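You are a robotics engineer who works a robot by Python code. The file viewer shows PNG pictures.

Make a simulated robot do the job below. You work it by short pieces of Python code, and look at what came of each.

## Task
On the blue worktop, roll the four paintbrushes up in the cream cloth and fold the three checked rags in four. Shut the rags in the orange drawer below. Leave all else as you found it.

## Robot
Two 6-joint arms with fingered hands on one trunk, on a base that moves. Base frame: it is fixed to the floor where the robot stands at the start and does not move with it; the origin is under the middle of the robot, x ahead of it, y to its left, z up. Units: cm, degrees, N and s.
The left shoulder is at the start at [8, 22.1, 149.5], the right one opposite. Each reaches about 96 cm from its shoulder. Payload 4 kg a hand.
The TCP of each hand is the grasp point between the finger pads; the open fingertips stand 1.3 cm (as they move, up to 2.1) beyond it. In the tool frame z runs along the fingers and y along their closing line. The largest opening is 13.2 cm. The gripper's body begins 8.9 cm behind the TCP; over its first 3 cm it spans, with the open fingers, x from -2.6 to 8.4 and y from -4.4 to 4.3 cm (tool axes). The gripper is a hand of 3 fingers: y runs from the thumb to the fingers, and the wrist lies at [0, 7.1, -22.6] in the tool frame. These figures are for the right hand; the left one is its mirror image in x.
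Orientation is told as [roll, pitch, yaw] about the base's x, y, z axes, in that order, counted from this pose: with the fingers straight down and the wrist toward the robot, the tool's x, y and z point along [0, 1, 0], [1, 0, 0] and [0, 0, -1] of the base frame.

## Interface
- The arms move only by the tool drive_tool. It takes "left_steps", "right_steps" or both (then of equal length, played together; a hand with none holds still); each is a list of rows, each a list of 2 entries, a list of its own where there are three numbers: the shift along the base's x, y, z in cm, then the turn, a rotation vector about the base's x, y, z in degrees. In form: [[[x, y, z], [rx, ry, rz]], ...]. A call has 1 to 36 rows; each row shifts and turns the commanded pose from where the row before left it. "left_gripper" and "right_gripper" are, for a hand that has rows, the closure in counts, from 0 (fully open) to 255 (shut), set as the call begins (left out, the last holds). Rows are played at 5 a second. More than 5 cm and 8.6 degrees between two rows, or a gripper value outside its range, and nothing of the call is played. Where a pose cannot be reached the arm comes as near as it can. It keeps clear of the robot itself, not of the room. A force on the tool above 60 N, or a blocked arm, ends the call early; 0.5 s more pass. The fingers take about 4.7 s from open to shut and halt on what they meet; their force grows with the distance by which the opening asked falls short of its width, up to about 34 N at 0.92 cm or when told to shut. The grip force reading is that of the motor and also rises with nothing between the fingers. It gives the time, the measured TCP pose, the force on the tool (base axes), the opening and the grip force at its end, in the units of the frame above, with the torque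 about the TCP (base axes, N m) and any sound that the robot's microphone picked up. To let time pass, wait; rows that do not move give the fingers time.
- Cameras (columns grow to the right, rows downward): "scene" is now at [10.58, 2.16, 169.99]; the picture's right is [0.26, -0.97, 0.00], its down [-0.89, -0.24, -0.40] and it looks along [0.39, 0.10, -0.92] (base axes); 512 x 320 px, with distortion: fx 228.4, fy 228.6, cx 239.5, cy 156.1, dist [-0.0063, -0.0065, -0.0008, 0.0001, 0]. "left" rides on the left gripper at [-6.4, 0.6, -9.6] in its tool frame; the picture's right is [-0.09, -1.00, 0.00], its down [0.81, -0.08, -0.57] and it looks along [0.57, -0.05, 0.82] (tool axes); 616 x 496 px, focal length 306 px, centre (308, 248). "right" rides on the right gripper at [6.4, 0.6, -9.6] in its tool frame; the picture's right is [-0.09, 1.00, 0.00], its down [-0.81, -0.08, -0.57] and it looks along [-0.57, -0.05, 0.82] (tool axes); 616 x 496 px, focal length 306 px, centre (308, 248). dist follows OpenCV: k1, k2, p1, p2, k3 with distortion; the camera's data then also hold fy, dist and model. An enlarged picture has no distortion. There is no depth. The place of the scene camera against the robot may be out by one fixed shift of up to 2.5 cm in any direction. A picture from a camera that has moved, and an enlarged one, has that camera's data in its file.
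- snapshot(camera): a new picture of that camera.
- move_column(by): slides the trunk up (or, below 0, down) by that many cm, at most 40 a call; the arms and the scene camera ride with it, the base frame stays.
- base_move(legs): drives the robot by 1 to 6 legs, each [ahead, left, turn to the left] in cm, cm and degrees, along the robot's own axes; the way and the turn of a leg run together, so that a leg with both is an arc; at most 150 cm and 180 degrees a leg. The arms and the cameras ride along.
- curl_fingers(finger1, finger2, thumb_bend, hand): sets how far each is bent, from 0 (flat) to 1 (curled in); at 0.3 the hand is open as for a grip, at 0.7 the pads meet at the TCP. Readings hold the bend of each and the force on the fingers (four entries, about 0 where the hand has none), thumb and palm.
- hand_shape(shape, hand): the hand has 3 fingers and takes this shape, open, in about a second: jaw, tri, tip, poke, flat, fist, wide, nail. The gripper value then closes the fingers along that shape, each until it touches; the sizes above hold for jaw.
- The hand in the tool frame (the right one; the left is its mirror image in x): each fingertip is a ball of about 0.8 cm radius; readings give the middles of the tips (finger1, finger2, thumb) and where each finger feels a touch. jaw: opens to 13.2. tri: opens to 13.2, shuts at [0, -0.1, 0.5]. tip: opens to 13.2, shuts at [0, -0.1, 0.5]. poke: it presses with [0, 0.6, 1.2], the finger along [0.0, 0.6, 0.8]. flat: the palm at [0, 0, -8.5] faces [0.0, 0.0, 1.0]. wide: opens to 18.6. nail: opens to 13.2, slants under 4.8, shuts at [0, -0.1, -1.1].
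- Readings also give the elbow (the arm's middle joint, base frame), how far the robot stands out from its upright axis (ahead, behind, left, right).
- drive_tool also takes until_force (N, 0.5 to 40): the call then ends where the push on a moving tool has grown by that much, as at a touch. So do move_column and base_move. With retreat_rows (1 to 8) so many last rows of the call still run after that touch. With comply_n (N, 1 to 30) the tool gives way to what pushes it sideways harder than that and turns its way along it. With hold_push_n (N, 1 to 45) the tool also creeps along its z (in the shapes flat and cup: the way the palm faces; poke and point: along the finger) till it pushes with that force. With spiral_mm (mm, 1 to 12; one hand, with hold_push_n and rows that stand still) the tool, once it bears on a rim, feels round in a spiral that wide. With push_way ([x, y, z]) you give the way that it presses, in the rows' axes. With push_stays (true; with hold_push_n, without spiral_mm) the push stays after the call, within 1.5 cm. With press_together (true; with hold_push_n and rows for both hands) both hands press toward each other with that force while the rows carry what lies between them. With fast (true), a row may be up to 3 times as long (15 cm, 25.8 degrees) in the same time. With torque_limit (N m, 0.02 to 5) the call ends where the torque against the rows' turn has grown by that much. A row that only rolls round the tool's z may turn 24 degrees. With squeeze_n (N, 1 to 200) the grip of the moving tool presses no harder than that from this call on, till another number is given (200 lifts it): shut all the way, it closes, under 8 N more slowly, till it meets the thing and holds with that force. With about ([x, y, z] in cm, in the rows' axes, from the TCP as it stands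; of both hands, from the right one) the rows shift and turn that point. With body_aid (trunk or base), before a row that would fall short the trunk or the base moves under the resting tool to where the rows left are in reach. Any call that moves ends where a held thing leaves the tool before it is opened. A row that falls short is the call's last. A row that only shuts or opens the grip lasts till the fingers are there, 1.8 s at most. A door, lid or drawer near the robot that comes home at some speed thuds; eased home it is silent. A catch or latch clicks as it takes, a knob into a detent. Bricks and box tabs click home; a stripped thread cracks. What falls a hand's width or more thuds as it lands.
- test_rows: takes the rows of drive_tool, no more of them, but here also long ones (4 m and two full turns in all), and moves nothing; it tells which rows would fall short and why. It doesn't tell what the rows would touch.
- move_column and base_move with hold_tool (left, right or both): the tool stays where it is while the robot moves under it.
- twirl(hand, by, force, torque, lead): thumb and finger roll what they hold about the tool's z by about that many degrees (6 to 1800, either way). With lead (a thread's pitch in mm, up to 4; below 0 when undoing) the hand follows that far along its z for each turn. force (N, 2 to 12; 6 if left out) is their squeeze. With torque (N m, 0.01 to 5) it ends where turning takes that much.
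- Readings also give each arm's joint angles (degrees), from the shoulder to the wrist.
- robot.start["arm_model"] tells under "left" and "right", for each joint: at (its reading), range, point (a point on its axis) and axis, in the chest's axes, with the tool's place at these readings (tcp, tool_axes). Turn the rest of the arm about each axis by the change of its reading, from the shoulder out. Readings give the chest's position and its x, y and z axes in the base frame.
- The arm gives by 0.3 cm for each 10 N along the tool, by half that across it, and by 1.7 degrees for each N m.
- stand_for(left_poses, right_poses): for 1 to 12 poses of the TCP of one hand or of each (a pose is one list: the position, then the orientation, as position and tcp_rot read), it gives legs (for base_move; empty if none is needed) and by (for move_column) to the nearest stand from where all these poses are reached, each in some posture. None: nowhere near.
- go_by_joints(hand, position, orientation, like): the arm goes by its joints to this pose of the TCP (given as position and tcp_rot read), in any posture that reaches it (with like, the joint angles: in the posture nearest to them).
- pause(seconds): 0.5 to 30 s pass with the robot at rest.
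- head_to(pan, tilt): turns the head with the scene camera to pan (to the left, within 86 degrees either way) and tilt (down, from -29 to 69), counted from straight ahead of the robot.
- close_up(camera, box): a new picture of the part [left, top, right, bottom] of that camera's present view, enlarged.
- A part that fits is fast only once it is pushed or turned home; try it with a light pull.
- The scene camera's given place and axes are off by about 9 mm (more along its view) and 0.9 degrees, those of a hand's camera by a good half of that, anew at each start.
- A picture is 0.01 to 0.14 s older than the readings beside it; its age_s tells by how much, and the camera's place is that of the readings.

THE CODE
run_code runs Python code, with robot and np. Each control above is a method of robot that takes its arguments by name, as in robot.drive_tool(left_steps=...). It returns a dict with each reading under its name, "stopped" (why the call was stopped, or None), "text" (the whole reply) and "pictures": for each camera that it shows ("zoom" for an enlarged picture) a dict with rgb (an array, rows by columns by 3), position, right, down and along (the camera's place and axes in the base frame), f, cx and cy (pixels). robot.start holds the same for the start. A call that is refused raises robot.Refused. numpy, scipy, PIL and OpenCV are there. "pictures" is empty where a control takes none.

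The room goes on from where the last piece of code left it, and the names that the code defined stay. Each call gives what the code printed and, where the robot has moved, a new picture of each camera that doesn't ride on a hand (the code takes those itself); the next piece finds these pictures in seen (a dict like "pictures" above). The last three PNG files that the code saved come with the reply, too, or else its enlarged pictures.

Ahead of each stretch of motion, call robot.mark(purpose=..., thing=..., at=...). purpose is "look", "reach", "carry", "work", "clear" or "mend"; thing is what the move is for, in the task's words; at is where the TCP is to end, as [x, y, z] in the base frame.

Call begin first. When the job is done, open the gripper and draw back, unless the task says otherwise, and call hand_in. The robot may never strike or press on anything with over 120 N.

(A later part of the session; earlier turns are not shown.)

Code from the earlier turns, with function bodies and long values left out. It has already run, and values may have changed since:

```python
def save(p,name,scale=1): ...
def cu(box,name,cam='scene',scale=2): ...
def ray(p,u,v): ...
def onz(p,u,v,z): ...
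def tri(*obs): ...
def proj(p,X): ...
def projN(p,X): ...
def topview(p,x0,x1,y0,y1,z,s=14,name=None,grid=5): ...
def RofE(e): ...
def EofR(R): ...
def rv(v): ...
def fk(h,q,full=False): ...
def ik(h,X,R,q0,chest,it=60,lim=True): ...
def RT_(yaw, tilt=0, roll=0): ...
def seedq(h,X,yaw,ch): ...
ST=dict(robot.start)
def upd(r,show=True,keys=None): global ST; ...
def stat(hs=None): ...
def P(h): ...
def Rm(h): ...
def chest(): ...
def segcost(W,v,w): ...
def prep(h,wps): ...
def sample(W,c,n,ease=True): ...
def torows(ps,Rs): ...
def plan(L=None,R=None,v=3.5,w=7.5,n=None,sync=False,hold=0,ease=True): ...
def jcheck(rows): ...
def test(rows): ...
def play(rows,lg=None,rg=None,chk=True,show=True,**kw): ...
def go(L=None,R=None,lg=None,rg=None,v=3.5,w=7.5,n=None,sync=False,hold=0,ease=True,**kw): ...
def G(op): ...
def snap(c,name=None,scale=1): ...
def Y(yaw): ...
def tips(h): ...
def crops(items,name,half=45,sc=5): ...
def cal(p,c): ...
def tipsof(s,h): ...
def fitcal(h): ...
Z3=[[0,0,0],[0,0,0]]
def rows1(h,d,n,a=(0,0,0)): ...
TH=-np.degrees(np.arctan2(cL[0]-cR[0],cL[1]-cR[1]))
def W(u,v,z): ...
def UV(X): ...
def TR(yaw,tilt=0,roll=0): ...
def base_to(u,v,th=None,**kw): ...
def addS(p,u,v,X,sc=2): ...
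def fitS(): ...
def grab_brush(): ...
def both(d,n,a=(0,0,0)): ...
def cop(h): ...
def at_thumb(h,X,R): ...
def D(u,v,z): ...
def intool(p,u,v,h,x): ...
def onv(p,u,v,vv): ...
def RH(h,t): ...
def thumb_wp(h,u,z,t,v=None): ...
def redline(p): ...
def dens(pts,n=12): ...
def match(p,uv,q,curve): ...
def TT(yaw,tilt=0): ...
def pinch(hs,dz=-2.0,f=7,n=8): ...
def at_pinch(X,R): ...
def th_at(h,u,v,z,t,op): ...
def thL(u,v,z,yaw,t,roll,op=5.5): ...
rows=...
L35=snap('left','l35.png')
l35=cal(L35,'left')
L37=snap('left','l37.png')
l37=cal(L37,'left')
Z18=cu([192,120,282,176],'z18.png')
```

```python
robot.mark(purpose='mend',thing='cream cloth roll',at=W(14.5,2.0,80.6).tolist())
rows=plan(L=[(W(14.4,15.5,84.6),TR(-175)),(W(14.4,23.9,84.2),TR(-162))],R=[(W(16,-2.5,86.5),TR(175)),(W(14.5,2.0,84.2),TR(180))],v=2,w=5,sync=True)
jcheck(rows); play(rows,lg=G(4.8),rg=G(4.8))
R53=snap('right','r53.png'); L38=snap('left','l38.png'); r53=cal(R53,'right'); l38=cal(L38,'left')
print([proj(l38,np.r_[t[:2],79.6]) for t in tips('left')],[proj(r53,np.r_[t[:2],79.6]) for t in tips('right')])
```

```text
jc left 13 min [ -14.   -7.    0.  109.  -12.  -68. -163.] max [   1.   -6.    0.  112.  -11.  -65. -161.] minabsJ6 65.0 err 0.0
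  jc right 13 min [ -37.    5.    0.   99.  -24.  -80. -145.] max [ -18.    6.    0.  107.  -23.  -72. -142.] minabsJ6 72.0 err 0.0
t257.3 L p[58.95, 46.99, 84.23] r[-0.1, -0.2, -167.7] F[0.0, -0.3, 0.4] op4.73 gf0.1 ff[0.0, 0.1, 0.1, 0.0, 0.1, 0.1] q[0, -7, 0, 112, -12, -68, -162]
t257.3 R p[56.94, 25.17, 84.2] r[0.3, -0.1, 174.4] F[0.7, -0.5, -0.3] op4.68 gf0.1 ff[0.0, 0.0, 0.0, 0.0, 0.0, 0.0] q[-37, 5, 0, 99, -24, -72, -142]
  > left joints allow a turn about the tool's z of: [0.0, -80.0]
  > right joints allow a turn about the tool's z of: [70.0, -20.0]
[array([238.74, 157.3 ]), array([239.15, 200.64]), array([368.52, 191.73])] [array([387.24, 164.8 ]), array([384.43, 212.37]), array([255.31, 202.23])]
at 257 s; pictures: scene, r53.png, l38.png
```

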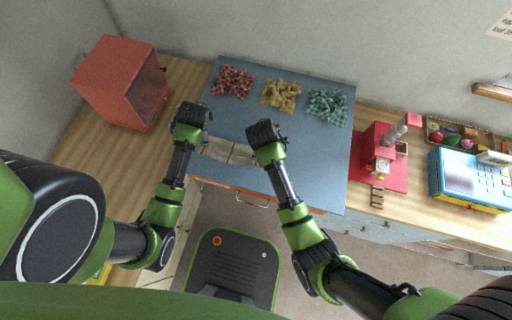

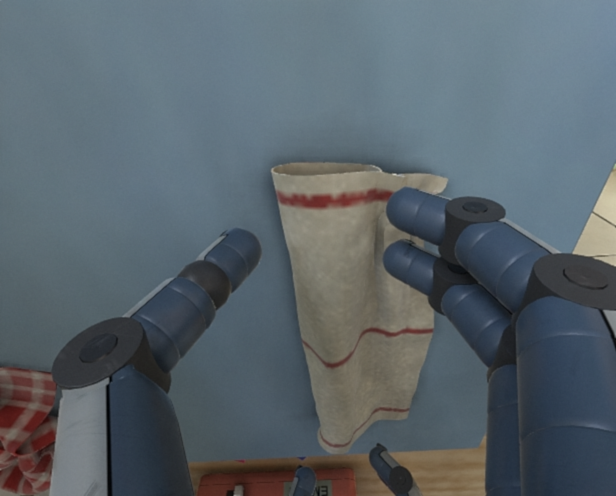

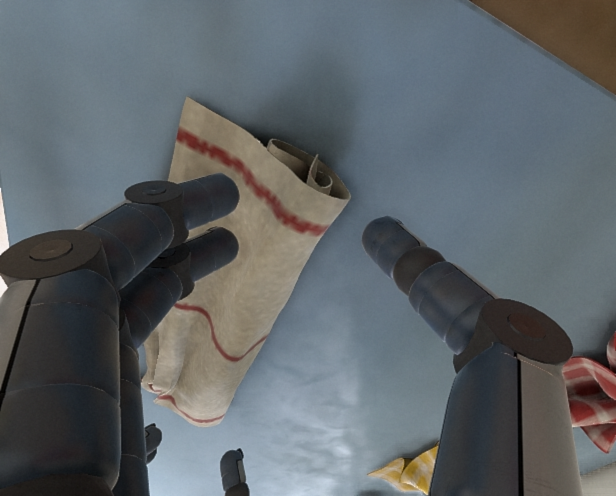

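```python
print('R',[UV(onz(r53,u,v,z)) for u,v,z in [(272,169,79.9),(320,163,79.3),(320,176,81),(378,168,79.9),(445,180,79.3)]])
print('L',[UV(onz(l38,u,v,z)) for u,v,z in [(350,198,79.9),(310,185,81),(272,140,79.6),(188,97,79.3),(265,147,80)]])
print('stripe',[onv(r53,u,v,12.8) for u,v in [(303,343),(318,357),(333,366),(352,352),(365,332),(400,332),(434,331)]])
```

```text
R [array([16.64,  0.33, 79.9 ]), array([14.42,  0.48, 79.3 ]), array([14.48,  0.43, 81.  ]), array([11.79,  0.76, 79.9 ]), array([ 8.37,  1.94, 79.3 ])]
L [array([16.72, 24.43, 79.9 ]), array([14.43, 24.7 , 81.  ]), array([12.19, 25.44, 79.6 ]), array([ 8.23, 25.61, 79.3 ]), array([12.01, 25.15, 80.  ])]
stripe [array([16.53, 12.8 , 79.99]), array([15.53, 12.8 , 81.18]), array([14.6 , 12.8 , 81.91]), array([13.28, 12.8 , 80.97]), array([12.18, 12.8 , 79.41]), array([ 9.81, 12.8 , 79.61]), array([ 7.54, 12.8 , 79.72])]
at 257 s; pictures: none, as the robot has not moved
```

```python
rows=plan(L=[(W(14.5,23.1,82.6),TR(-164,.3)),(W(14.5,23.1,81.3),TR(-164,.3))],R=[(W(14.55,2.4,82.6),TR(180,.3)),(W(14.55,2.4,81.3),TR(180,.3))],v=1.2,sync=True)
jcheck(rows); play(rows,lg=G(4.4),rg=G(4.4),show=False)
play(both([0,0,-1.0],4),until_force=3,show=False)
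play({'left':[Z3]*10,'right':[Z3]*10},lg=255,rg=255,hold_push_n=3,squeeze_n=20,chk=False)
print(ST['left_fingertips'],ST['right_fingertips'])
R54=snap('right','r54.png'); L39=snap('left','l39.png')
```

```text
jc left 5 min [  -1.   -7.    0.  107.  -12.  -67. -163.] max [   0.   -6.    0.  111.  -11.  -63. -162.] minabsJ6 63.0 err 0.0
  jc right 5 min [ -37.    6.    0.   94.  -25.  -72. -142.] max [ -37.    6.    0.   98.  -24.  -68. -140.] minabsJ6 68.0 err 0.0
  > left joints allow a turn about the tool's z of: [0.0, -90.0]
  > right joints allow a turn about the tool's z of: [80.0, -20.0]
STOPPED: stopped in row 4 (left hand): the force on the tool changed by as much as was asked; the commanded pose now lies on the row's line, as far along as the tool got
  > left joints allow a turn about the tool's z of: [0.0, -90.0]
  > right joints allow a turn about the tool's z of: [80.0, -20.0]
  > stopped in row 4 (left hand): the force on the tool changed by as much as was asked; the commanded pose now lies on the row's line, as far along as the tool got
t264.7 L p[59.0, 46.08, 80.83] r[-0.1, -0.3, -169.3] F[0.7, 0.5, 2.8] op0.53 gf5.4 ff[0.1, 0.1, 0.0, 0.1, 1.5, 0.1] q[-1, -7, 0, 107, -12, -62, -161]
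t264.7 R p[57.06, 25.54, 80.55] r[-0.2, -0.2, 174.4] F[1.0, -0.1, 2.6] op0.0 gf20.0 ff[0.0, 0.1, 0.0, 0.0, 0.0, 0.0] q[-37, 5, 0, 93, -25, -67, -139]
  > left joints allow a turn about the tool's z of: [0.0, -90.0]
  > right joints allow a turn about the tool's z of: [80.0, -20.0]
[[-1.16, 0.4, 0.46], [1.19, 1.26, 0.55], [0.02, -0.96, 0.3]] [[1.25, 0.6, 0.47], [-1.12, 0.81, 0.52], [-0.02, -0.72, 0.48]]
at 265 s; pictures: scene, r54.png, l39.png
```

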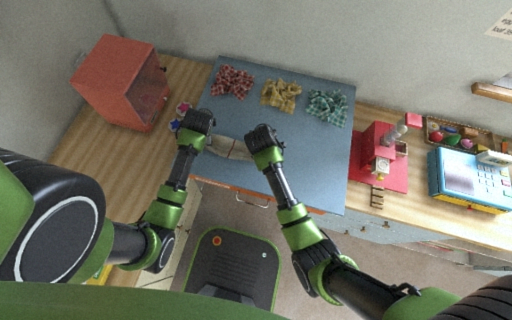

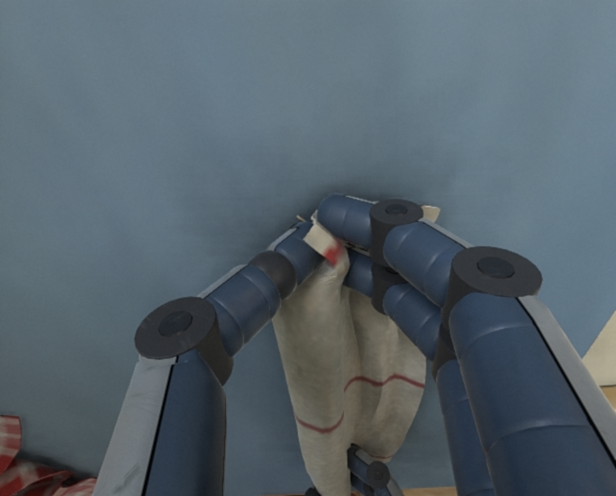

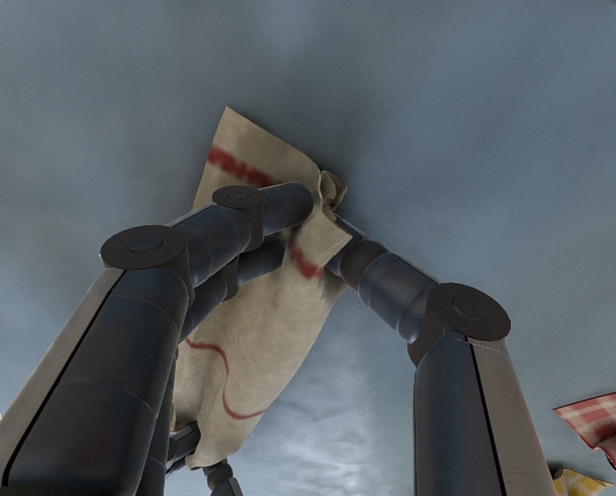

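```python
robot.mark(purpose='carry',thing='cream cloth roll',at=W(8,2.4,80.8).tolist())
play(both([0,0,2.0],6),lg=255,rg=255)
print(ST['left_fingertips'])
R55=snap('right','r55.png'); L40=snap('left','l40.png')
Z19=cu([192,120,282,176],'z19.png')
```

```text
t267.1 L p[59.01, 46.12, 82.66] r[-0.2, -0.4, -169.3] F[-0.2, -0.6, 0.1] op0.5 gf9.2 ff[0.1, 0.0, 0.1, 0.0, 0.1, 0.1] q[-1, -7, 0, 110, -12, -65, -162]
t267.1 R p[57.04, 25.53, 82.46] r[-0.2, -0.2, 174.4] F[0.7, 0.6, -0.8] op0.0 gf20.4 ff[0.0, 0.0, 0.1, 0.0, 0.1, 0.0] q[-37, 5, 0, 96, -24, -70, -141]
  > left joints allow a turn about the tool's z of: [0.0, -90.0]
  > right joints allow a turn about the tool's z of: [80.0, -20.0]
[[-1.16, 0.4, 0.46], [1.17, 0.97, 0.29], [0.0, -0.83, 0.36]]
at 267 s; pictures: scene, r55.png, l40.png, z19.png
```

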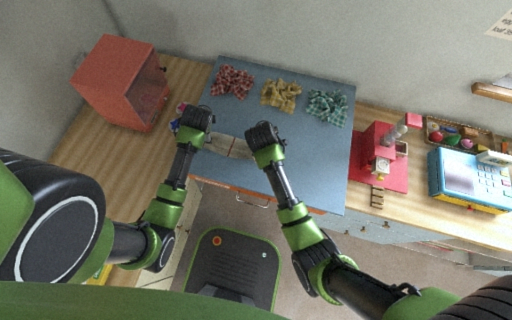

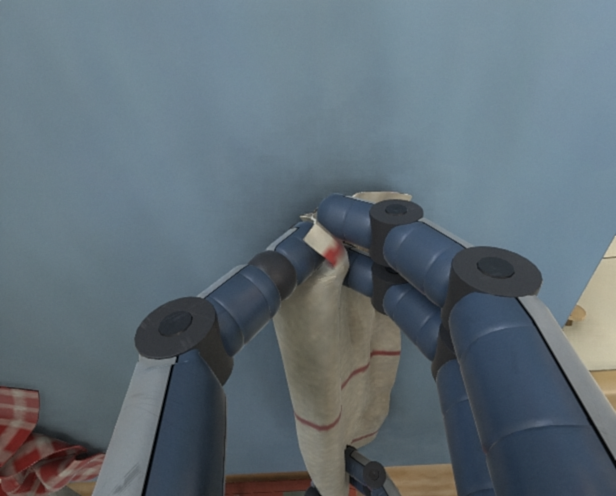

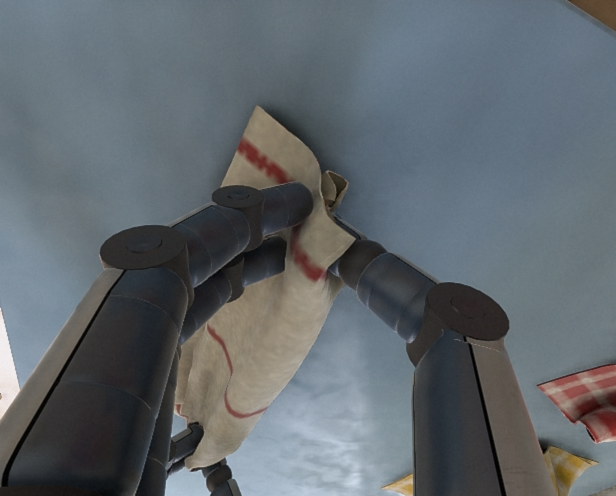

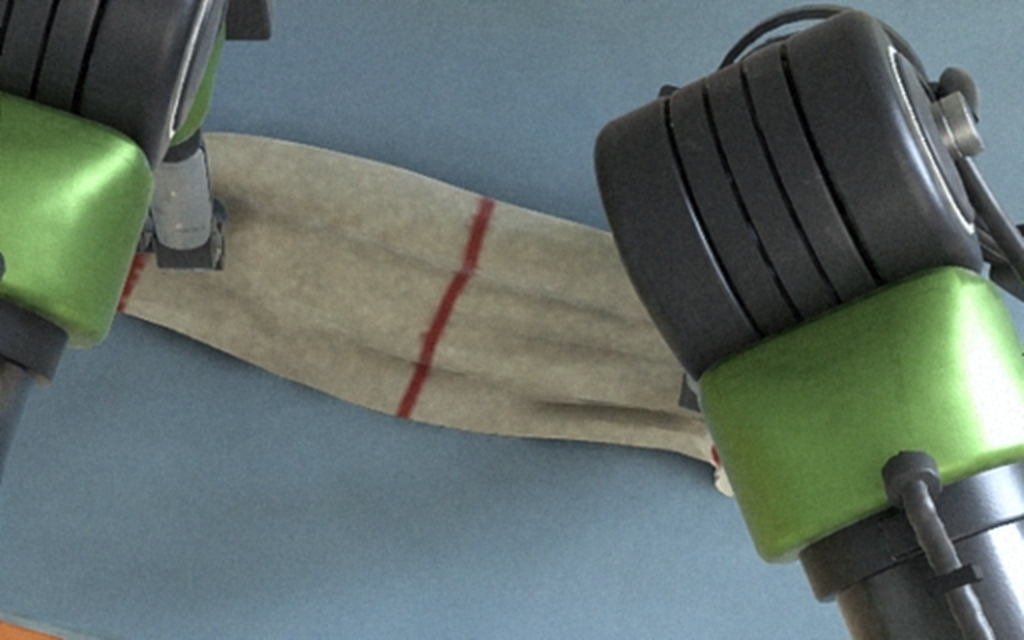

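```python
rows=plan(L=[at_pinch(W(14.4,23.1,84.5),TR(-164,-12)),at_pinch(W(14.0,23.1,86.6),TR(-164,-26))],R=[at_pinch(W(14.45,2.4,84.4),TR(180,-12)),at_pinch(W(14.05,2.4,86.5),TR(180,-26))],v=.8,w=4,sync=True)
jcheck(rows); play(rows)
R56=snap('right','r56.png'); L41=snap('left','l41.png')
Z20=cu([192,115,282,171],'z20.png')
```

```text
jc left 9 min [  -1.  -22.    0.  110.  -18.  -64. -162.] max [  -1.   -7.    0.  121.  -12.  -35. -153.] minabsJ6 35.0 err 0.0
  jc right 9 min [ -47.   -6.    0.   97.  -52.  -69. -140.] max [ -37.    5.    0.  107.  -26.  -58. -122.] minabsJ6 58.0 err 0.0
t269.4 L p[58.25, 46.15, 87.12] r[7.8, 25.2, -167.9] F[0.6, 0.0, 0.4] op0.5 gf9.0 ff[0.0, 0.0, 0.1, 0.0, 0.0, 0.0] q[-1, -23, 0, 122, -19, -35, -152]
t269.4 R p[56.28, 25.61, 86.89] r[-0.2, 26.0, 174.4] F[0.1, 2.7, -0.3] op0.0 gf19.8 ff[0.1, 0.0, 0.0, 0.0, 0.1, 0.0] q[-47, -6, 0, 107, -53, -58, -121]
  > left joints allow a turn about the tool's z of: [10.0, -120.0]
  > right joints allow a turn about the tool's z of: [90.0, -30.0]
at 270 s; pictures: scene, r56.png, l41.png, z20.png
```

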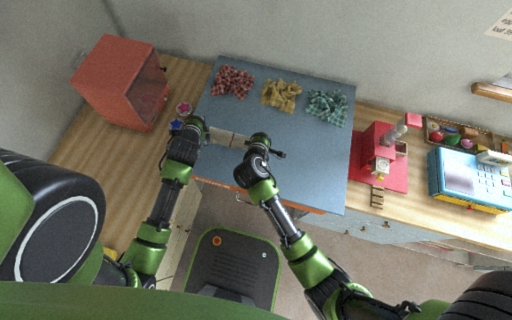

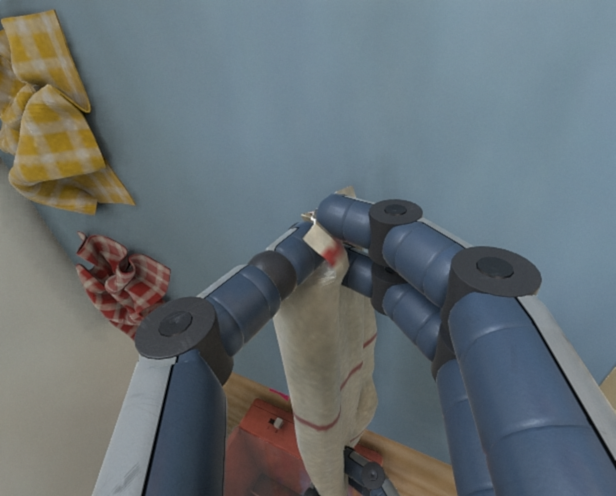

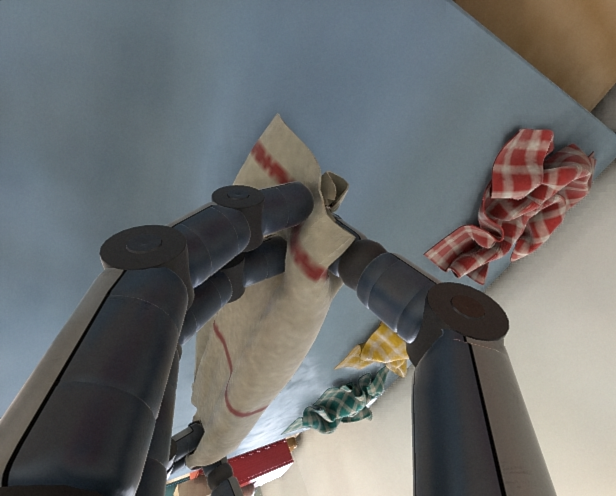

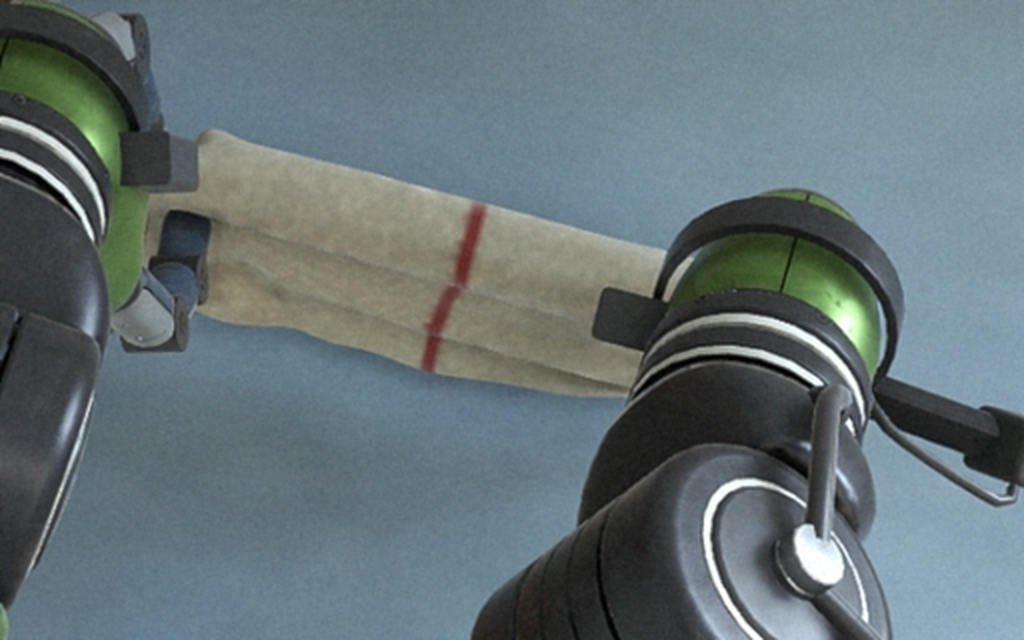

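```python
r56=cal(R56,'right'); l41=cal(L41,'left'); z20=cal(Z20,'scene')
for n,a,b in (('tail end',(z20,429/2,370/2),(r56,377,337)),('top',(r56,320,428),(l41,245,416))):
    X,e=tri(a,b); print(n,UV(X),np.round(e,2))
print([onv(r56,u,v,12.6) for u,v in [(296,418),(320,428),(339,417),(342,388),(361,366),(365,347),(377,337)]])
print([onv(z20,u/2,v/2,12.6) for u,v in [(478,207),(460,285),(440,335),(429,370)]])
```

```text
tail end [13.01 13.59 81.5 ] [0.07 0.07]
top [13.92 12.38 88.98] [0.03 0.03]
[array([15.35, 12.6 , 88.93]), array([13.95, 12.6 , 88.88]), array([13.24, 12.6 , 87.97]), array([13.66, 12.6 , 86.4 ]), array([13.1 , 12.6 , 84.65]), array([13.28, 12.6 , 83.26]), array([12.78, 12.6 , 82.22])]
[array([15.55, 12.6 , 89.04]), array([13.5, 12.6, 87.5]), array([11.3, 12.6, 88.2]), array([10.1 , 12.6 , 88.09])]
at 270 s; pictures: none, as the robot has not moved
```

```python
pts=[(13.5,85.0,-27),(12.3,83.9,-28),(10.2,82.6,-27),(8.0,81.6,-20),(6.6,80.9,-8)]
rows=plan(L=[at_pinch(W(u,23.1,z+.1),TR(-164,t)) for u,z,t in pts],R=[at_pinch(W(u,2.45,z),TR(180,t)) for u,z,t in pts],v=.9,w=4,sync=True)
jcheck(rows); play(rows)
R57=snap('right','r57.png'); L42=snap('left','l42.png')
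Z21=cu([186,130,276,186],'z21.png')
```

```text
jc left 15 min [  -1.  -29.    0.  118.  -24.  -50. -159.] max [  -1.  -23.    0.  121.  -13.  -26. -145.] minabsJ6 26.0 err 0.0
  jc right 15 min [ -53.  -10.    0.  104.  -60.  -68. -126.] max [ -47.   -6.    0.  106.  -37.  -57. -111.] minabsJ6 57.0 err 0.0
t273.8 L p[51.04, 46.96, 81.44] r[2.3, 7.8, -169.6] F[0.4, -0.5, 0.6] op0.49 gf9.1 ff[0.0, 0.0, 0.1, 0.1, 0.1, 0.0] q[-1, -25, 0, 120, -14, -49, -159]
t273.8 R p[49.16, 26.36, 81.43] r[0.1, 8.0, 174.6] F[0.2, 1.2, -0.1] op0.0 gf20.5 ff[0.1, 0.0, 0.0, 0.0, 0.0, 0.1] q[-49, -7, 0, 106, -37, -68, -126]
  > left joints allow a turn about the tool's z of: [0.0, -100.0]
  > right joints allow a turn about the tool's z of: [70.0, -30.0]
at 274 s; pictures: scene, r57.png, l42.png, z21.png
```

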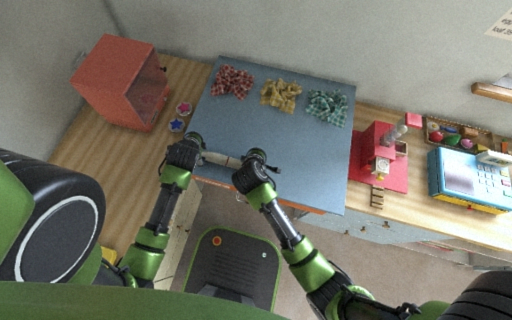

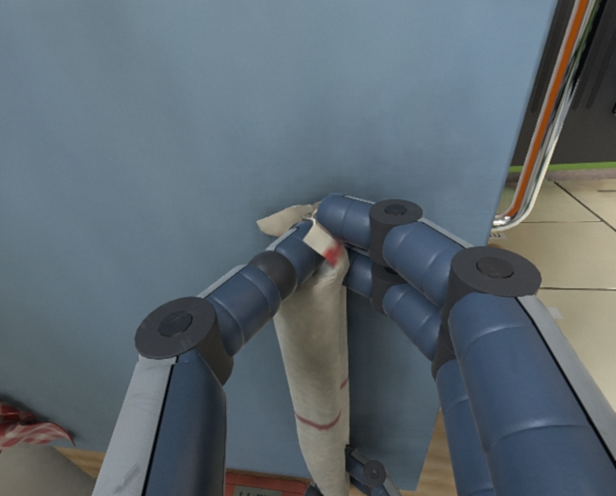

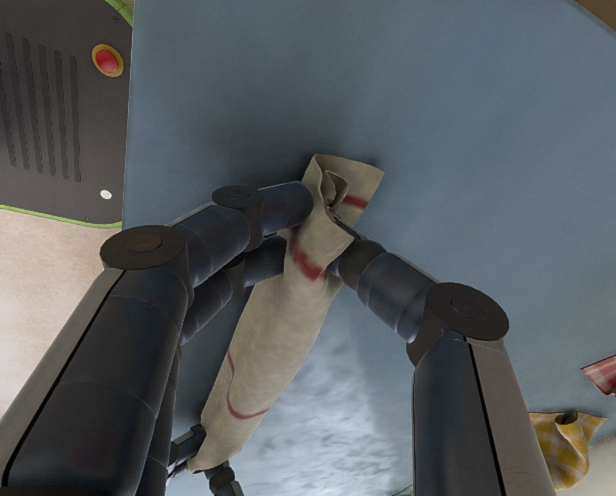

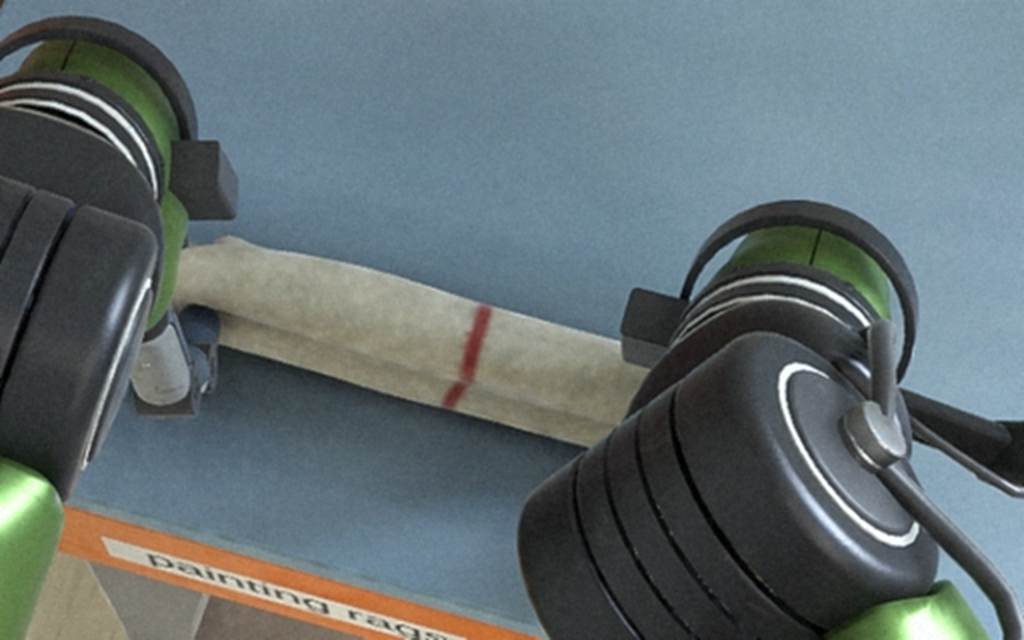

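```python
go(L=[(W(6.5,23.1,80.95),TR(-164,-1))],R=[(W(6.5,2.45,80.8),TR(180,-1))],n=3,sync=True,ease=False,show=False)
robot.mark(purpose='clear',thing='cream cloth roll',at=W(8,-3,87).tolist())
play({'left':[Z3]*6,'right':[Z3]*6},lg=G(3.2),rg=G(3.2),chk=False)
R58=snap('right','r58.png'); L43=snap('left','l43.png')
```

```text
> left joints allow a turn about the tool's z of: [0.0, -90.0]
  > right joints allow a turn about the tool's z of: [70.0, -30.0]
t276.9 L p[51.02, 46.9, 81.02] r[0.4, 1.0, -169.3] F[0.3, 0.8, 0.6] op3.28 gf0.1 ff[0.0, 0.1, 0.1, 0.0, 0.1, 0.0] q[-1, -20, 0, 118, -12, -59, -160]
t276.9 R p[48.99, 26.25, 80.8] r[-0.1, 0.9, 174.6] F[0.4, 0.3, 0.3] op3.3 gf0.1 ff[0.1, 0.1, 0.0, 0.0, 0.1, 0.1] q[-45, -5, 0, 104, -30, -71, -132]
  > left joints allow a turn about the tool's z of: [0.0, -90.0]
  > right joints allow a turn about the tool's z of: [70.0, -30.0]
at 277 s; pictures: scene, r58.png, l43.png
```

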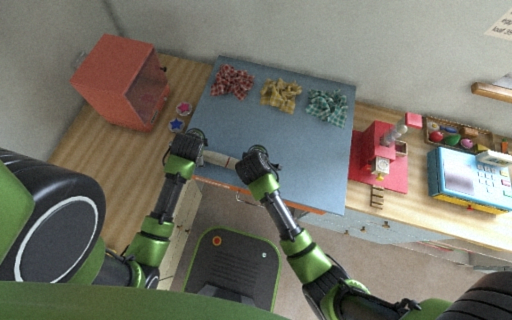

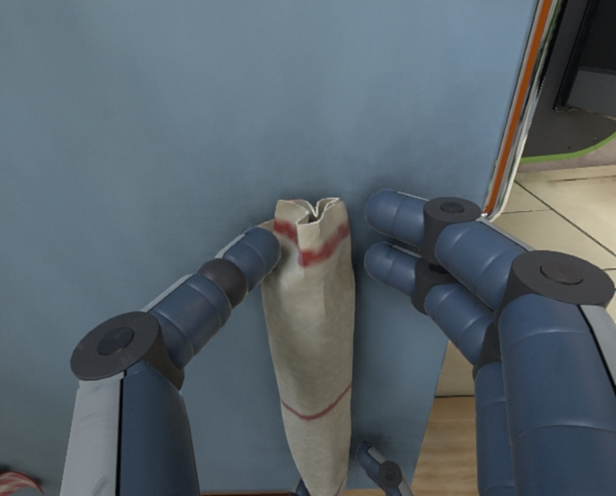

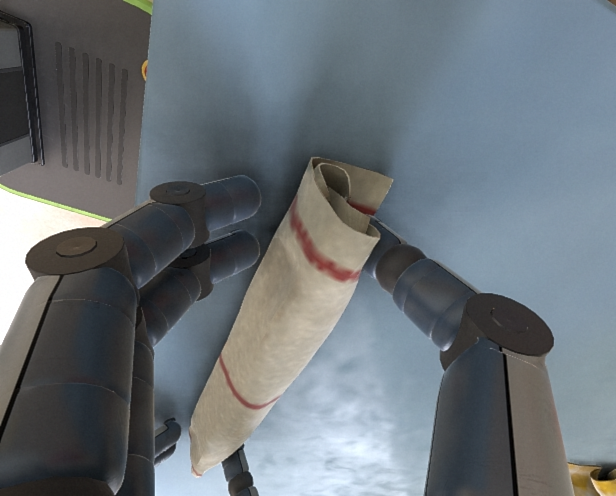

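```python
rows=plan(L=[(W(6.9,26.3,81.4),TR(-160)),(W(8.5,28.0,84),TR(-150)),(W(12,28,89),TR(-130))],R=[(W(6.7,-0.8,81.3),TR(180)),(W(8.5,-3,84),TR(176)),(W(12,-8,89),TR(165))],v=1.6,w=6,sync=True)
jcheck(rows); play(rows,lg=G(4),rg=G(4))
R59=snap('right','r59.png'); L44=snap('left','l44.png')
Z22=cu([186,130,276,186],'z22.png')
```

```text
jc left 12 min [   1.  -20.    0.  117.  -28.  -85. -164.] max [   7.   -5.    0.  119.  -10.  -59. -137.] minabsJ6 59.0 err 0.0
  jc right 12 min [ -44.   -7.    0.  104.  -29.  -83. -140.] max [ -28.   -2.    0.  116.  -26.  -70. -133.] minabsJ6 70.0 err 0.0
t279.8 L p[57.0, 51.25, 88.99] r[-0.1, -0.1, -135.6] F[-0.1, 0.6, 0.0] op4.02 gf0.1 ff[0.1, 0.1, 0.0, 0.1, 0.0, 0.1] q[2, -5, 0, 119, -28, -85, -137]
t279.8 R p[53.45, 15.38, 88.94] r[0.2, 0.0, 159.1] F[0.1, 0.4, -0.2] op4.06 gf0.1 ff[0.1, 0.0, 0.1, 0.0, 0.0, 0.0] q[-28, -3, 0, 116, -27, -83, -140]
  > left joints allow a turn about the tool's z of: [30.0, -50.0]
  > right joints allow a turn about the tool's z of: [50.0, -30.0]
at 280 s; pictures: scene, r59.png, l44.png, z22.png
```

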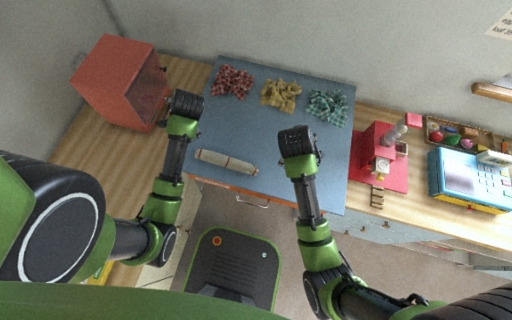

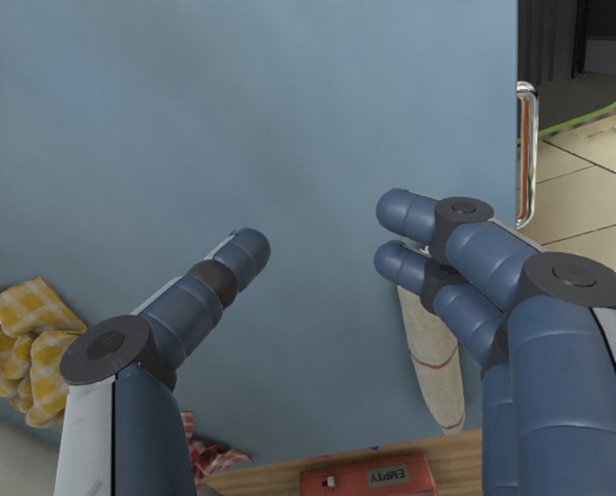

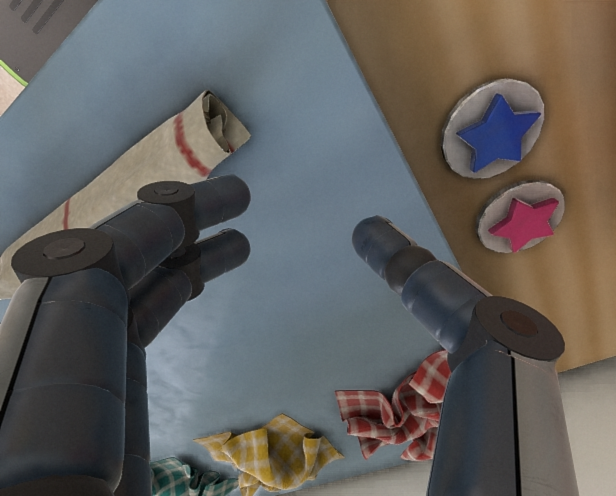

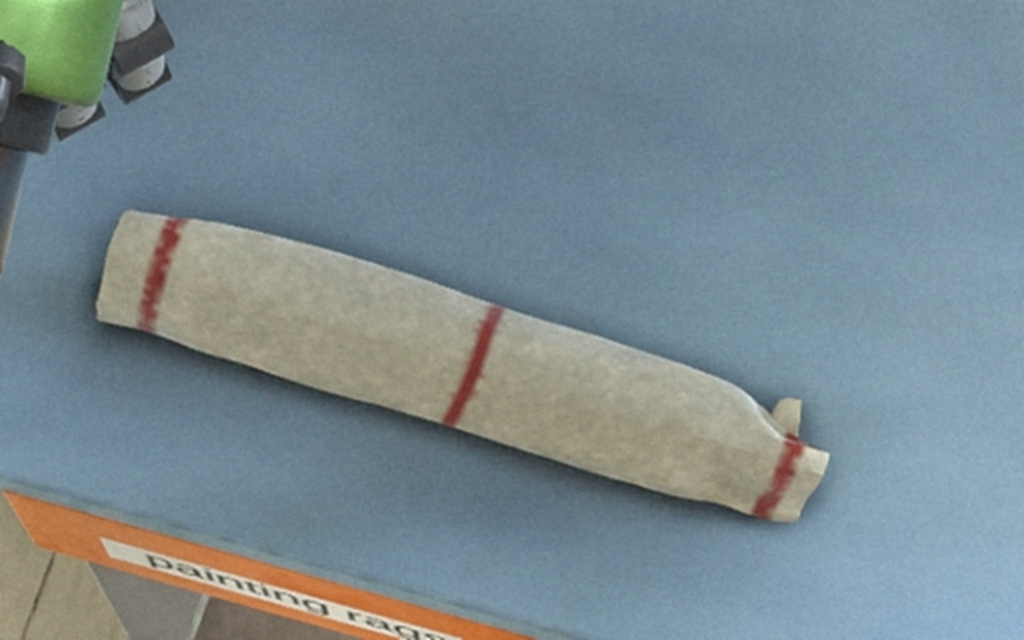

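```python
Zr=cu([203,60,263,104],'zr.png'); Zy=cu([251,72,311,116],'zy.png'); Zg_=cu([298,85,358,129],'zg.png')
```

```text
at 280 s; pictures: zr.png, zy.png, zg.png
```

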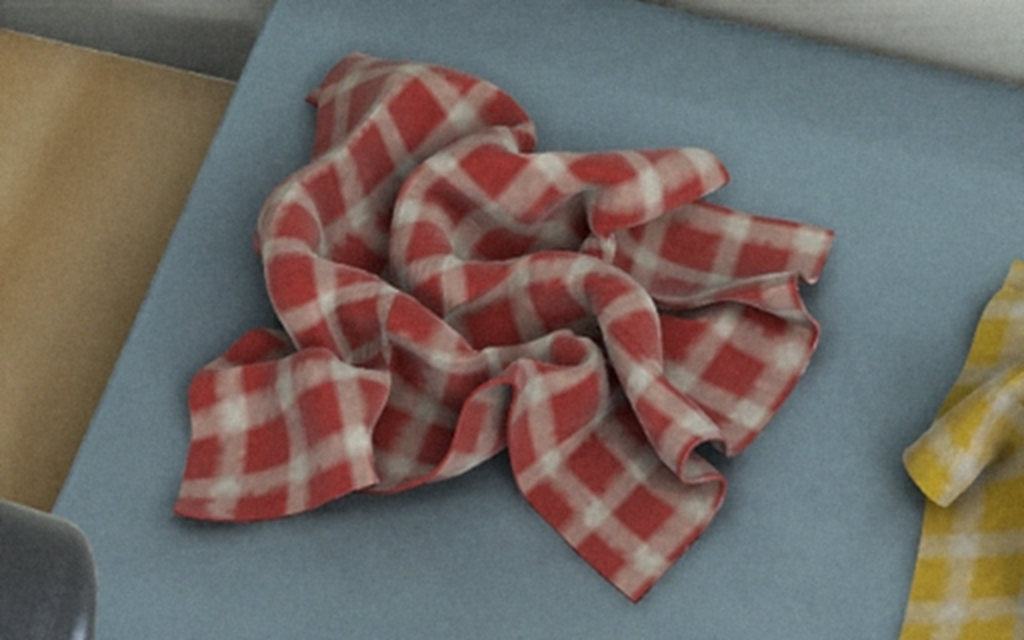

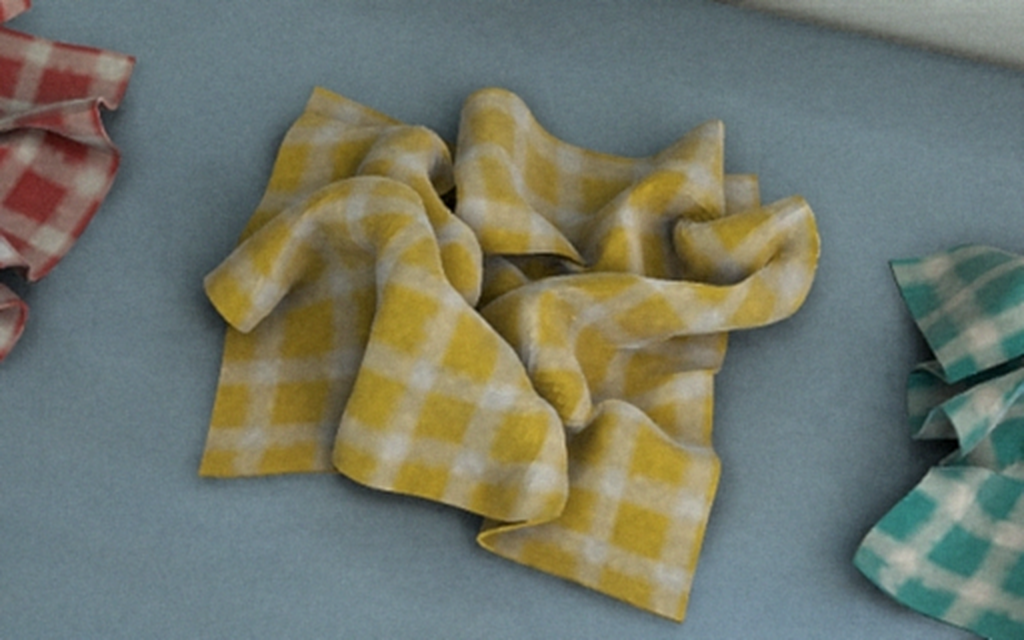

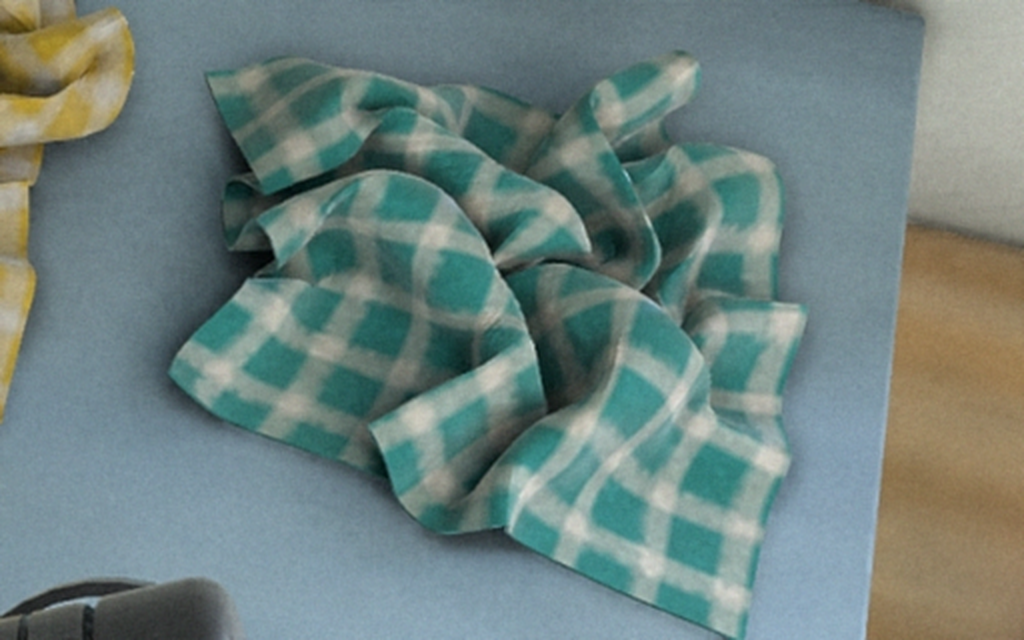

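```python
zr,zy,zg=cal(Zr,'scene'),cal(Zy,'scene'),cal(Zg_,'scene')
def S2(p,u,v,z=79.35): return UV(onz(p,u/2,v/2,z))[:2]
CN={}
for n,p,c,a,b in (('redL',zr,(175,515),(290,517),(188,400)),('redR',zr,(637,601),(530,500),(718,510)),('yelL',zy,(199,475),(335,471),(228,335)),('yelR',zy,(684,622),(480,548),(715,480)),('grnL',zg,(168,374),(380,478),(245,283)),('grnR',zg,(743,642),(508,532),(778,480))):
    c_,a_,b_=S2(p,*c),S2(p,*a),S2(p,*b); e1=(a_-c_); e2=(b_-c_)
    ang=np.degrees(np.arctan2(e2[1],e2[0])); a1=np.degrees(np.arctan2(e1[1],e1[0]))
    CN[n]=(c_,e1,e2); print(n,c_,'near edge',e1,round(a1),'side edge',e2,round(ang))
l44=cal(L44,'left'); r59=cal(R59,'right'); r56=cal(R56,'right')
print('hand check yelR',UV(onz(r56,53,10,79.35)),UV(onz(r59,39,276,79.35)),'yelL',UV(onz(r56,134,204,79.35)),UV(onz(l44,345,457,79.35)),'redR',UV(onz(l44,336,391,79.35)))
print('period',np.linalg.norm(S2(zg,575,528)-S2(zg,732,598))/2,np.linalg.norm(S2(zy,255,440)-S2(zy,268,370)))
for Dd,zs in ((23,139),(23,134),(20,137)):
    ch=(W(-Dd,-.5,zs)+[.6,.2,0],rv([0,0,TH])); print(Dd,zs)
    for n,h,X,yaw in (('redL','left',(39,27,80.5),-152),('redR','right',(39.5,17,80.5),160),('yelL','left',(39,4,80.5),-170),('yelR','right',(38,-6,80.5),180),('grnL','left',(39,-15,80.5),-195),('grnR','right',(37,-27,80.5),160),('hang','left',(19,11,108),-180),('pack','right',(6,-20,80.5),90)):
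        q0=[-5,10,0,90,-10,-65,-160] if h=='left' else [-30,10,0,90,-25,-65,-140]
        q,e=ik(h,W(*X),TR(yaw),q0,ch,lim=False); print('  ',n,q.round(0),round(e,1))
```

```text
redL [35.8  29.49] near edge [ 0.92 -3.34] -75 side edge [4.23 1.  ] 13
redR [36.74 15.3 ] near edge [2.66 4.1 ] 57 side edge [ 3.93 -1.46] -20
yelL [37.28  7.42] near edge [ 1.3  -3.86] -71 side edge [5.24 0.36] 4
yelR [36.3  -7.43] near edge [0.83 6.27] 82 side edge [5.22 0.01] 0
grnL [ 39.77 -11.84] near edge [-1.82 -6.55] -106 side edge [ 3.89 -1.71] -24
grnR [ 35.41 -29.17] near edge [1.76 6.94] 76 side edge [ 5.8  -0.49] -5
hand check yelR [35.93 -6.87 79.35] [36.1  -7.16 79.35] yelL [37.22  7.68 79.35] [52.43  7.25 79.35] redR [36.48 15.4  79.35]
period 2.3801599053224467 2.619616622643953
23 139
   redL [   2.   15.    0.   81.  -19.  -59. -150.] 0.0
   redR [-41.  60.   0.   0. -47. -49. -91.] 0.9
   yelL [ -22.   19.    0.   74.  -23.  -60. -142.] 0.0
   yelR [ -20.   16.    0.   78.  -15.  -57. -156.] 0.0
   grnL [ -37.   36.    0.   48.  -19.  -47. -150.] 0.0
   grnR [   3.   11.    0.   86.  -13.  -59. -160.] 0.0
   hang [ -22.    8.    0.  143.  -15. -113. -169.] 0.0
   pack [ -25.  -24.    0.  120.  -39. -111.  -75.] 0.0
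23 134
   redL [   2.   15.    0.   88.  -17.  -67. -153.] 0.0
   redR [ -41.   47.    0.   35.  -38.  -66. -108.] 0.0
   yelL [ -22.   20.    0.   82.  -22.  -67. -146.] 0.0
   yelR [ -20.   17.    0.   86.  -14.  -65. -159.] 0.0
   grnL [ -37.   34.    0.   59.  -16.  -56. -154.] 0.0
   grnR [   3.   11.    0.   93.  -12.  -67. -162.] 0.0
   hang [ -22.   17.    0.  145.  -16. -123. -172.] 0.0
   pack [ -25.  -23.    0.  128.  -41. -117.  -81.] 0.0
20 137
   redL [   3.   10.    0.   90.  -18.  -64. -152.] 0.0
   redR [ -43.   42.    0.   40.  -39.  -67. -106.] 0.0
   yelL [ -23.   15.    0.   84.  -23.  -65. -143.] 0.0
   yelR [ -21.   12.    0.   88.  -15.  -62. -156.] 0.0
   grnL [ -38.   29.    0.   61.  -18.  -55. -151.] 0.0
   grnR [   3.    6.    0.   95.  -12.  -63. -161.] 0.0
   hang [ -24.    8.    0.  149.  -17. -119. -169.] 0.0
   pack [ -28.  -28.    0.  126.  -38. -114.  -73.] 0.0
at 280 s; pictures: none, as the robot has not moved
```

```python
import inspect
s=snap('scene','now.png')
```

```text
at 280 s; pictures: now.png
```

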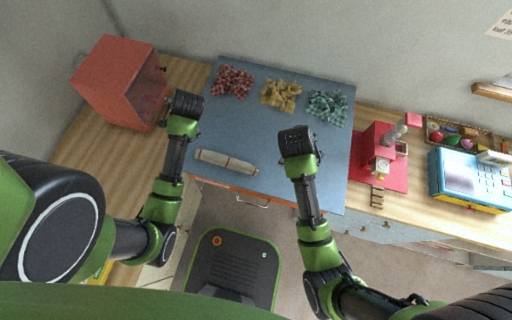

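```python
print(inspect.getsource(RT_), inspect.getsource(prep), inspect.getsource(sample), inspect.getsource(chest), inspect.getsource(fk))
zy=cu([250,66,314,122],'zy.png')
za=cu([195,50,365,150],'za.png')
pr=snap('right','pr.png')
stat()
print({k:v for k,v in ST.items() if k!='text'})
```

```text
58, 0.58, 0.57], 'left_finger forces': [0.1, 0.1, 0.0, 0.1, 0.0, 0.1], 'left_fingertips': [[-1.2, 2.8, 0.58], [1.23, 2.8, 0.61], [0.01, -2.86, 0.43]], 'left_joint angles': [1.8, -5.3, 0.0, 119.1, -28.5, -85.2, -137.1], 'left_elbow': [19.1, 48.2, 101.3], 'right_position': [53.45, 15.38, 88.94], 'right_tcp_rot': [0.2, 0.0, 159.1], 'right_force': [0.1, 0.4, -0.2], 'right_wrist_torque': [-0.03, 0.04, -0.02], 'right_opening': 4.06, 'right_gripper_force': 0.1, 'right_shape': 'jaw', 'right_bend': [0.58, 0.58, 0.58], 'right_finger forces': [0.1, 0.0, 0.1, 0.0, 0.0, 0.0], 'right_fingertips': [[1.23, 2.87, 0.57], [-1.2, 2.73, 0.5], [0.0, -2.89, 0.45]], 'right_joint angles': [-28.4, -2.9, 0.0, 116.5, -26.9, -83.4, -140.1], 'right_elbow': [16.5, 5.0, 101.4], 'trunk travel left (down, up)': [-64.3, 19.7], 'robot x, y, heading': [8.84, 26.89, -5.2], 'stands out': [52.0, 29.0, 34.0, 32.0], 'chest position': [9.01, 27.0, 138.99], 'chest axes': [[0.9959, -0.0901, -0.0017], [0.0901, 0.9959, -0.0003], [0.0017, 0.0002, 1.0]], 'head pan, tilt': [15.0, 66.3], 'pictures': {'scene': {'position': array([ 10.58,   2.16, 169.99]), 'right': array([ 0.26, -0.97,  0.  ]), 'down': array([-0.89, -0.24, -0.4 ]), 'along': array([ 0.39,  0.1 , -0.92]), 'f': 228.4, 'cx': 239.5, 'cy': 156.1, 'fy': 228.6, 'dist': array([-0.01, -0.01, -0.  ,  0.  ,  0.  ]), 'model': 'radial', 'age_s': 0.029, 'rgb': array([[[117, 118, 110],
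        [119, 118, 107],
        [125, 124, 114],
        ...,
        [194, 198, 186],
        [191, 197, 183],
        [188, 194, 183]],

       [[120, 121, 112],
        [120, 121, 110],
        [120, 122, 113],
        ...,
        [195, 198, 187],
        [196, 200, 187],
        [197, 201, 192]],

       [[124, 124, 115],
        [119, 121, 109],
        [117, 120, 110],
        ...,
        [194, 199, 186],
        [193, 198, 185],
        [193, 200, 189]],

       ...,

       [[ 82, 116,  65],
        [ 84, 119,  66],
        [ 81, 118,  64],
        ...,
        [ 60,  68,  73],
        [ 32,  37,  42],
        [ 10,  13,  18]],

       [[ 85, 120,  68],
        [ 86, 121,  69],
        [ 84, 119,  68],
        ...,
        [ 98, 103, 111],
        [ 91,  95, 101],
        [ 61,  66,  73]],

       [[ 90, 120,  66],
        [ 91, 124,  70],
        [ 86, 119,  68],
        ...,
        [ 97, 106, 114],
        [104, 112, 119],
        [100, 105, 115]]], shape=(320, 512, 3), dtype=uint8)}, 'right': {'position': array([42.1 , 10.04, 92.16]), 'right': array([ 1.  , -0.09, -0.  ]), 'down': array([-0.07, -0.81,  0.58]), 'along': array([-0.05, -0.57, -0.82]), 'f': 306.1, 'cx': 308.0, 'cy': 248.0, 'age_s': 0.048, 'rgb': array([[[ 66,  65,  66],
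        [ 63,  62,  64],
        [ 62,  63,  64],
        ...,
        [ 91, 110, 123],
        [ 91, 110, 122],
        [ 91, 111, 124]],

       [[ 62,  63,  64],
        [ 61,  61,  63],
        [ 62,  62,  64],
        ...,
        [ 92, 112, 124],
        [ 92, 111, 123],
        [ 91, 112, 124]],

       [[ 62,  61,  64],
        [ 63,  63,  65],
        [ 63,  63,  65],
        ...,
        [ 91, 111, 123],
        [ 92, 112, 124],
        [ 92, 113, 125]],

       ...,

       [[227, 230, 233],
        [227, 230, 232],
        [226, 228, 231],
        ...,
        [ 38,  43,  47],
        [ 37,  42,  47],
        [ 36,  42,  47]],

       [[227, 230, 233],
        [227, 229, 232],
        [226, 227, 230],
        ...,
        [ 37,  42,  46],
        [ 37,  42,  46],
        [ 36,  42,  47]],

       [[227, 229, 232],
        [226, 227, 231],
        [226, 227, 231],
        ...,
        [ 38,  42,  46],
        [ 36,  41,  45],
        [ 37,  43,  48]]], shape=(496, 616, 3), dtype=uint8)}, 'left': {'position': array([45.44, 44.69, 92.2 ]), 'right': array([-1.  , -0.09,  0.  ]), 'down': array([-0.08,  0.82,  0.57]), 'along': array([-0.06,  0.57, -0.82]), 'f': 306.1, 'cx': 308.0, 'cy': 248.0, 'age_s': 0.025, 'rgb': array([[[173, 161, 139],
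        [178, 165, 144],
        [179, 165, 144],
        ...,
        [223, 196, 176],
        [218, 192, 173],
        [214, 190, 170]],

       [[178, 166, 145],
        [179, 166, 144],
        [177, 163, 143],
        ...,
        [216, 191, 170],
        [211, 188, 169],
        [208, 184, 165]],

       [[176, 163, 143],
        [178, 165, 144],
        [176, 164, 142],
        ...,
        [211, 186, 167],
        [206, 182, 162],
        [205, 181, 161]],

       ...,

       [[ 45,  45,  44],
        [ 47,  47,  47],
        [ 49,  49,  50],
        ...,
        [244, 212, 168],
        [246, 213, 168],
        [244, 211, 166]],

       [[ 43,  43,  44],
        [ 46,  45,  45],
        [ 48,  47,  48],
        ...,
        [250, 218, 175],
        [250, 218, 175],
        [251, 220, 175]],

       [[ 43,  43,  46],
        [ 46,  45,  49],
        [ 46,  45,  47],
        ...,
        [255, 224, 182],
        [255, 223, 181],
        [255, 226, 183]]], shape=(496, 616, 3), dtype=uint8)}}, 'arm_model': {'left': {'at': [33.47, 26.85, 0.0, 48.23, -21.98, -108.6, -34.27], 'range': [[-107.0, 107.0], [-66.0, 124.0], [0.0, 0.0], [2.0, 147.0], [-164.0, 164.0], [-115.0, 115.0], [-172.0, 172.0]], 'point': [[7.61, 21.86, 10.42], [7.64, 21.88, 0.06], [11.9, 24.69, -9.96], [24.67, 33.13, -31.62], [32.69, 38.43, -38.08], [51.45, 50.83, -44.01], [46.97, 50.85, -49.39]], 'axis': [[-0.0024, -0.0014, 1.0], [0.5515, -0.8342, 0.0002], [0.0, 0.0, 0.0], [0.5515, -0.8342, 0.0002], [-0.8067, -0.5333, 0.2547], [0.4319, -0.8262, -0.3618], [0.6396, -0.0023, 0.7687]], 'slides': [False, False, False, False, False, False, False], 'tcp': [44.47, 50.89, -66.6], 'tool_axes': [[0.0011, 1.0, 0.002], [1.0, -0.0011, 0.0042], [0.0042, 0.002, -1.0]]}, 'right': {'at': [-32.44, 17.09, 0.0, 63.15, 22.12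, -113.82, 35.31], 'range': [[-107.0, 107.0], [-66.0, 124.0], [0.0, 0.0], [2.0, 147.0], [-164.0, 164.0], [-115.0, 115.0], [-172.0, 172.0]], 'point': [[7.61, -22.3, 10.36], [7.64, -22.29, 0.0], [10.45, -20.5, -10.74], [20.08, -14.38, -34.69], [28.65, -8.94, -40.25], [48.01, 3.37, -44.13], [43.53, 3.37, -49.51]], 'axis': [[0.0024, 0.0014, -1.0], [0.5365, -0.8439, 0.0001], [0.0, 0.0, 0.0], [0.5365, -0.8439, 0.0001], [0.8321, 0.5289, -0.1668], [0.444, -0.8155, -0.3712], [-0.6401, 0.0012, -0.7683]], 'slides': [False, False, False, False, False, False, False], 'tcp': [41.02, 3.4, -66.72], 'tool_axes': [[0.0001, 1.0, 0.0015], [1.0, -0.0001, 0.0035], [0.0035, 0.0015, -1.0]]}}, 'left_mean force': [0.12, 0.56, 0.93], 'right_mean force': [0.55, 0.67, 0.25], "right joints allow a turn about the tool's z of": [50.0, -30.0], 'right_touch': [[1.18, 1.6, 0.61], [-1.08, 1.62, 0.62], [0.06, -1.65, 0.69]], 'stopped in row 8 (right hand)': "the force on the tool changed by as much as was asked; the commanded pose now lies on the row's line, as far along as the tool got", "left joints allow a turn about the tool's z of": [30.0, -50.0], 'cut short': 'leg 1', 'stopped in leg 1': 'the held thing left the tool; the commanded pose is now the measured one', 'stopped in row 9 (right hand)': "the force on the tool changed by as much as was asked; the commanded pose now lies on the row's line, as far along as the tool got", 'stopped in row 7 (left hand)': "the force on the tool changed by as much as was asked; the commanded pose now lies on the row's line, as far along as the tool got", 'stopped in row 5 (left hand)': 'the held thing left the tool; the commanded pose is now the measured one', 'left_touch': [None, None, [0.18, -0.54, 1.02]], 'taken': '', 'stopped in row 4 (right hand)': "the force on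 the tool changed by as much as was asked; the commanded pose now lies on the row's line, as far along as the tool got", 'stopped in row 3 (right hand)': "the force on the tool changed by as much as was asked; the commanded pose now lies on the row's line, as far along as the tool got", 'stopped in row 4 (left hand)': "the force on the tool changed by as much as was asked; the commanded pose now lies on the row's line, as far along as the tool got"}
at 280 s; pictures: zy.png, za.png, pr.png
```

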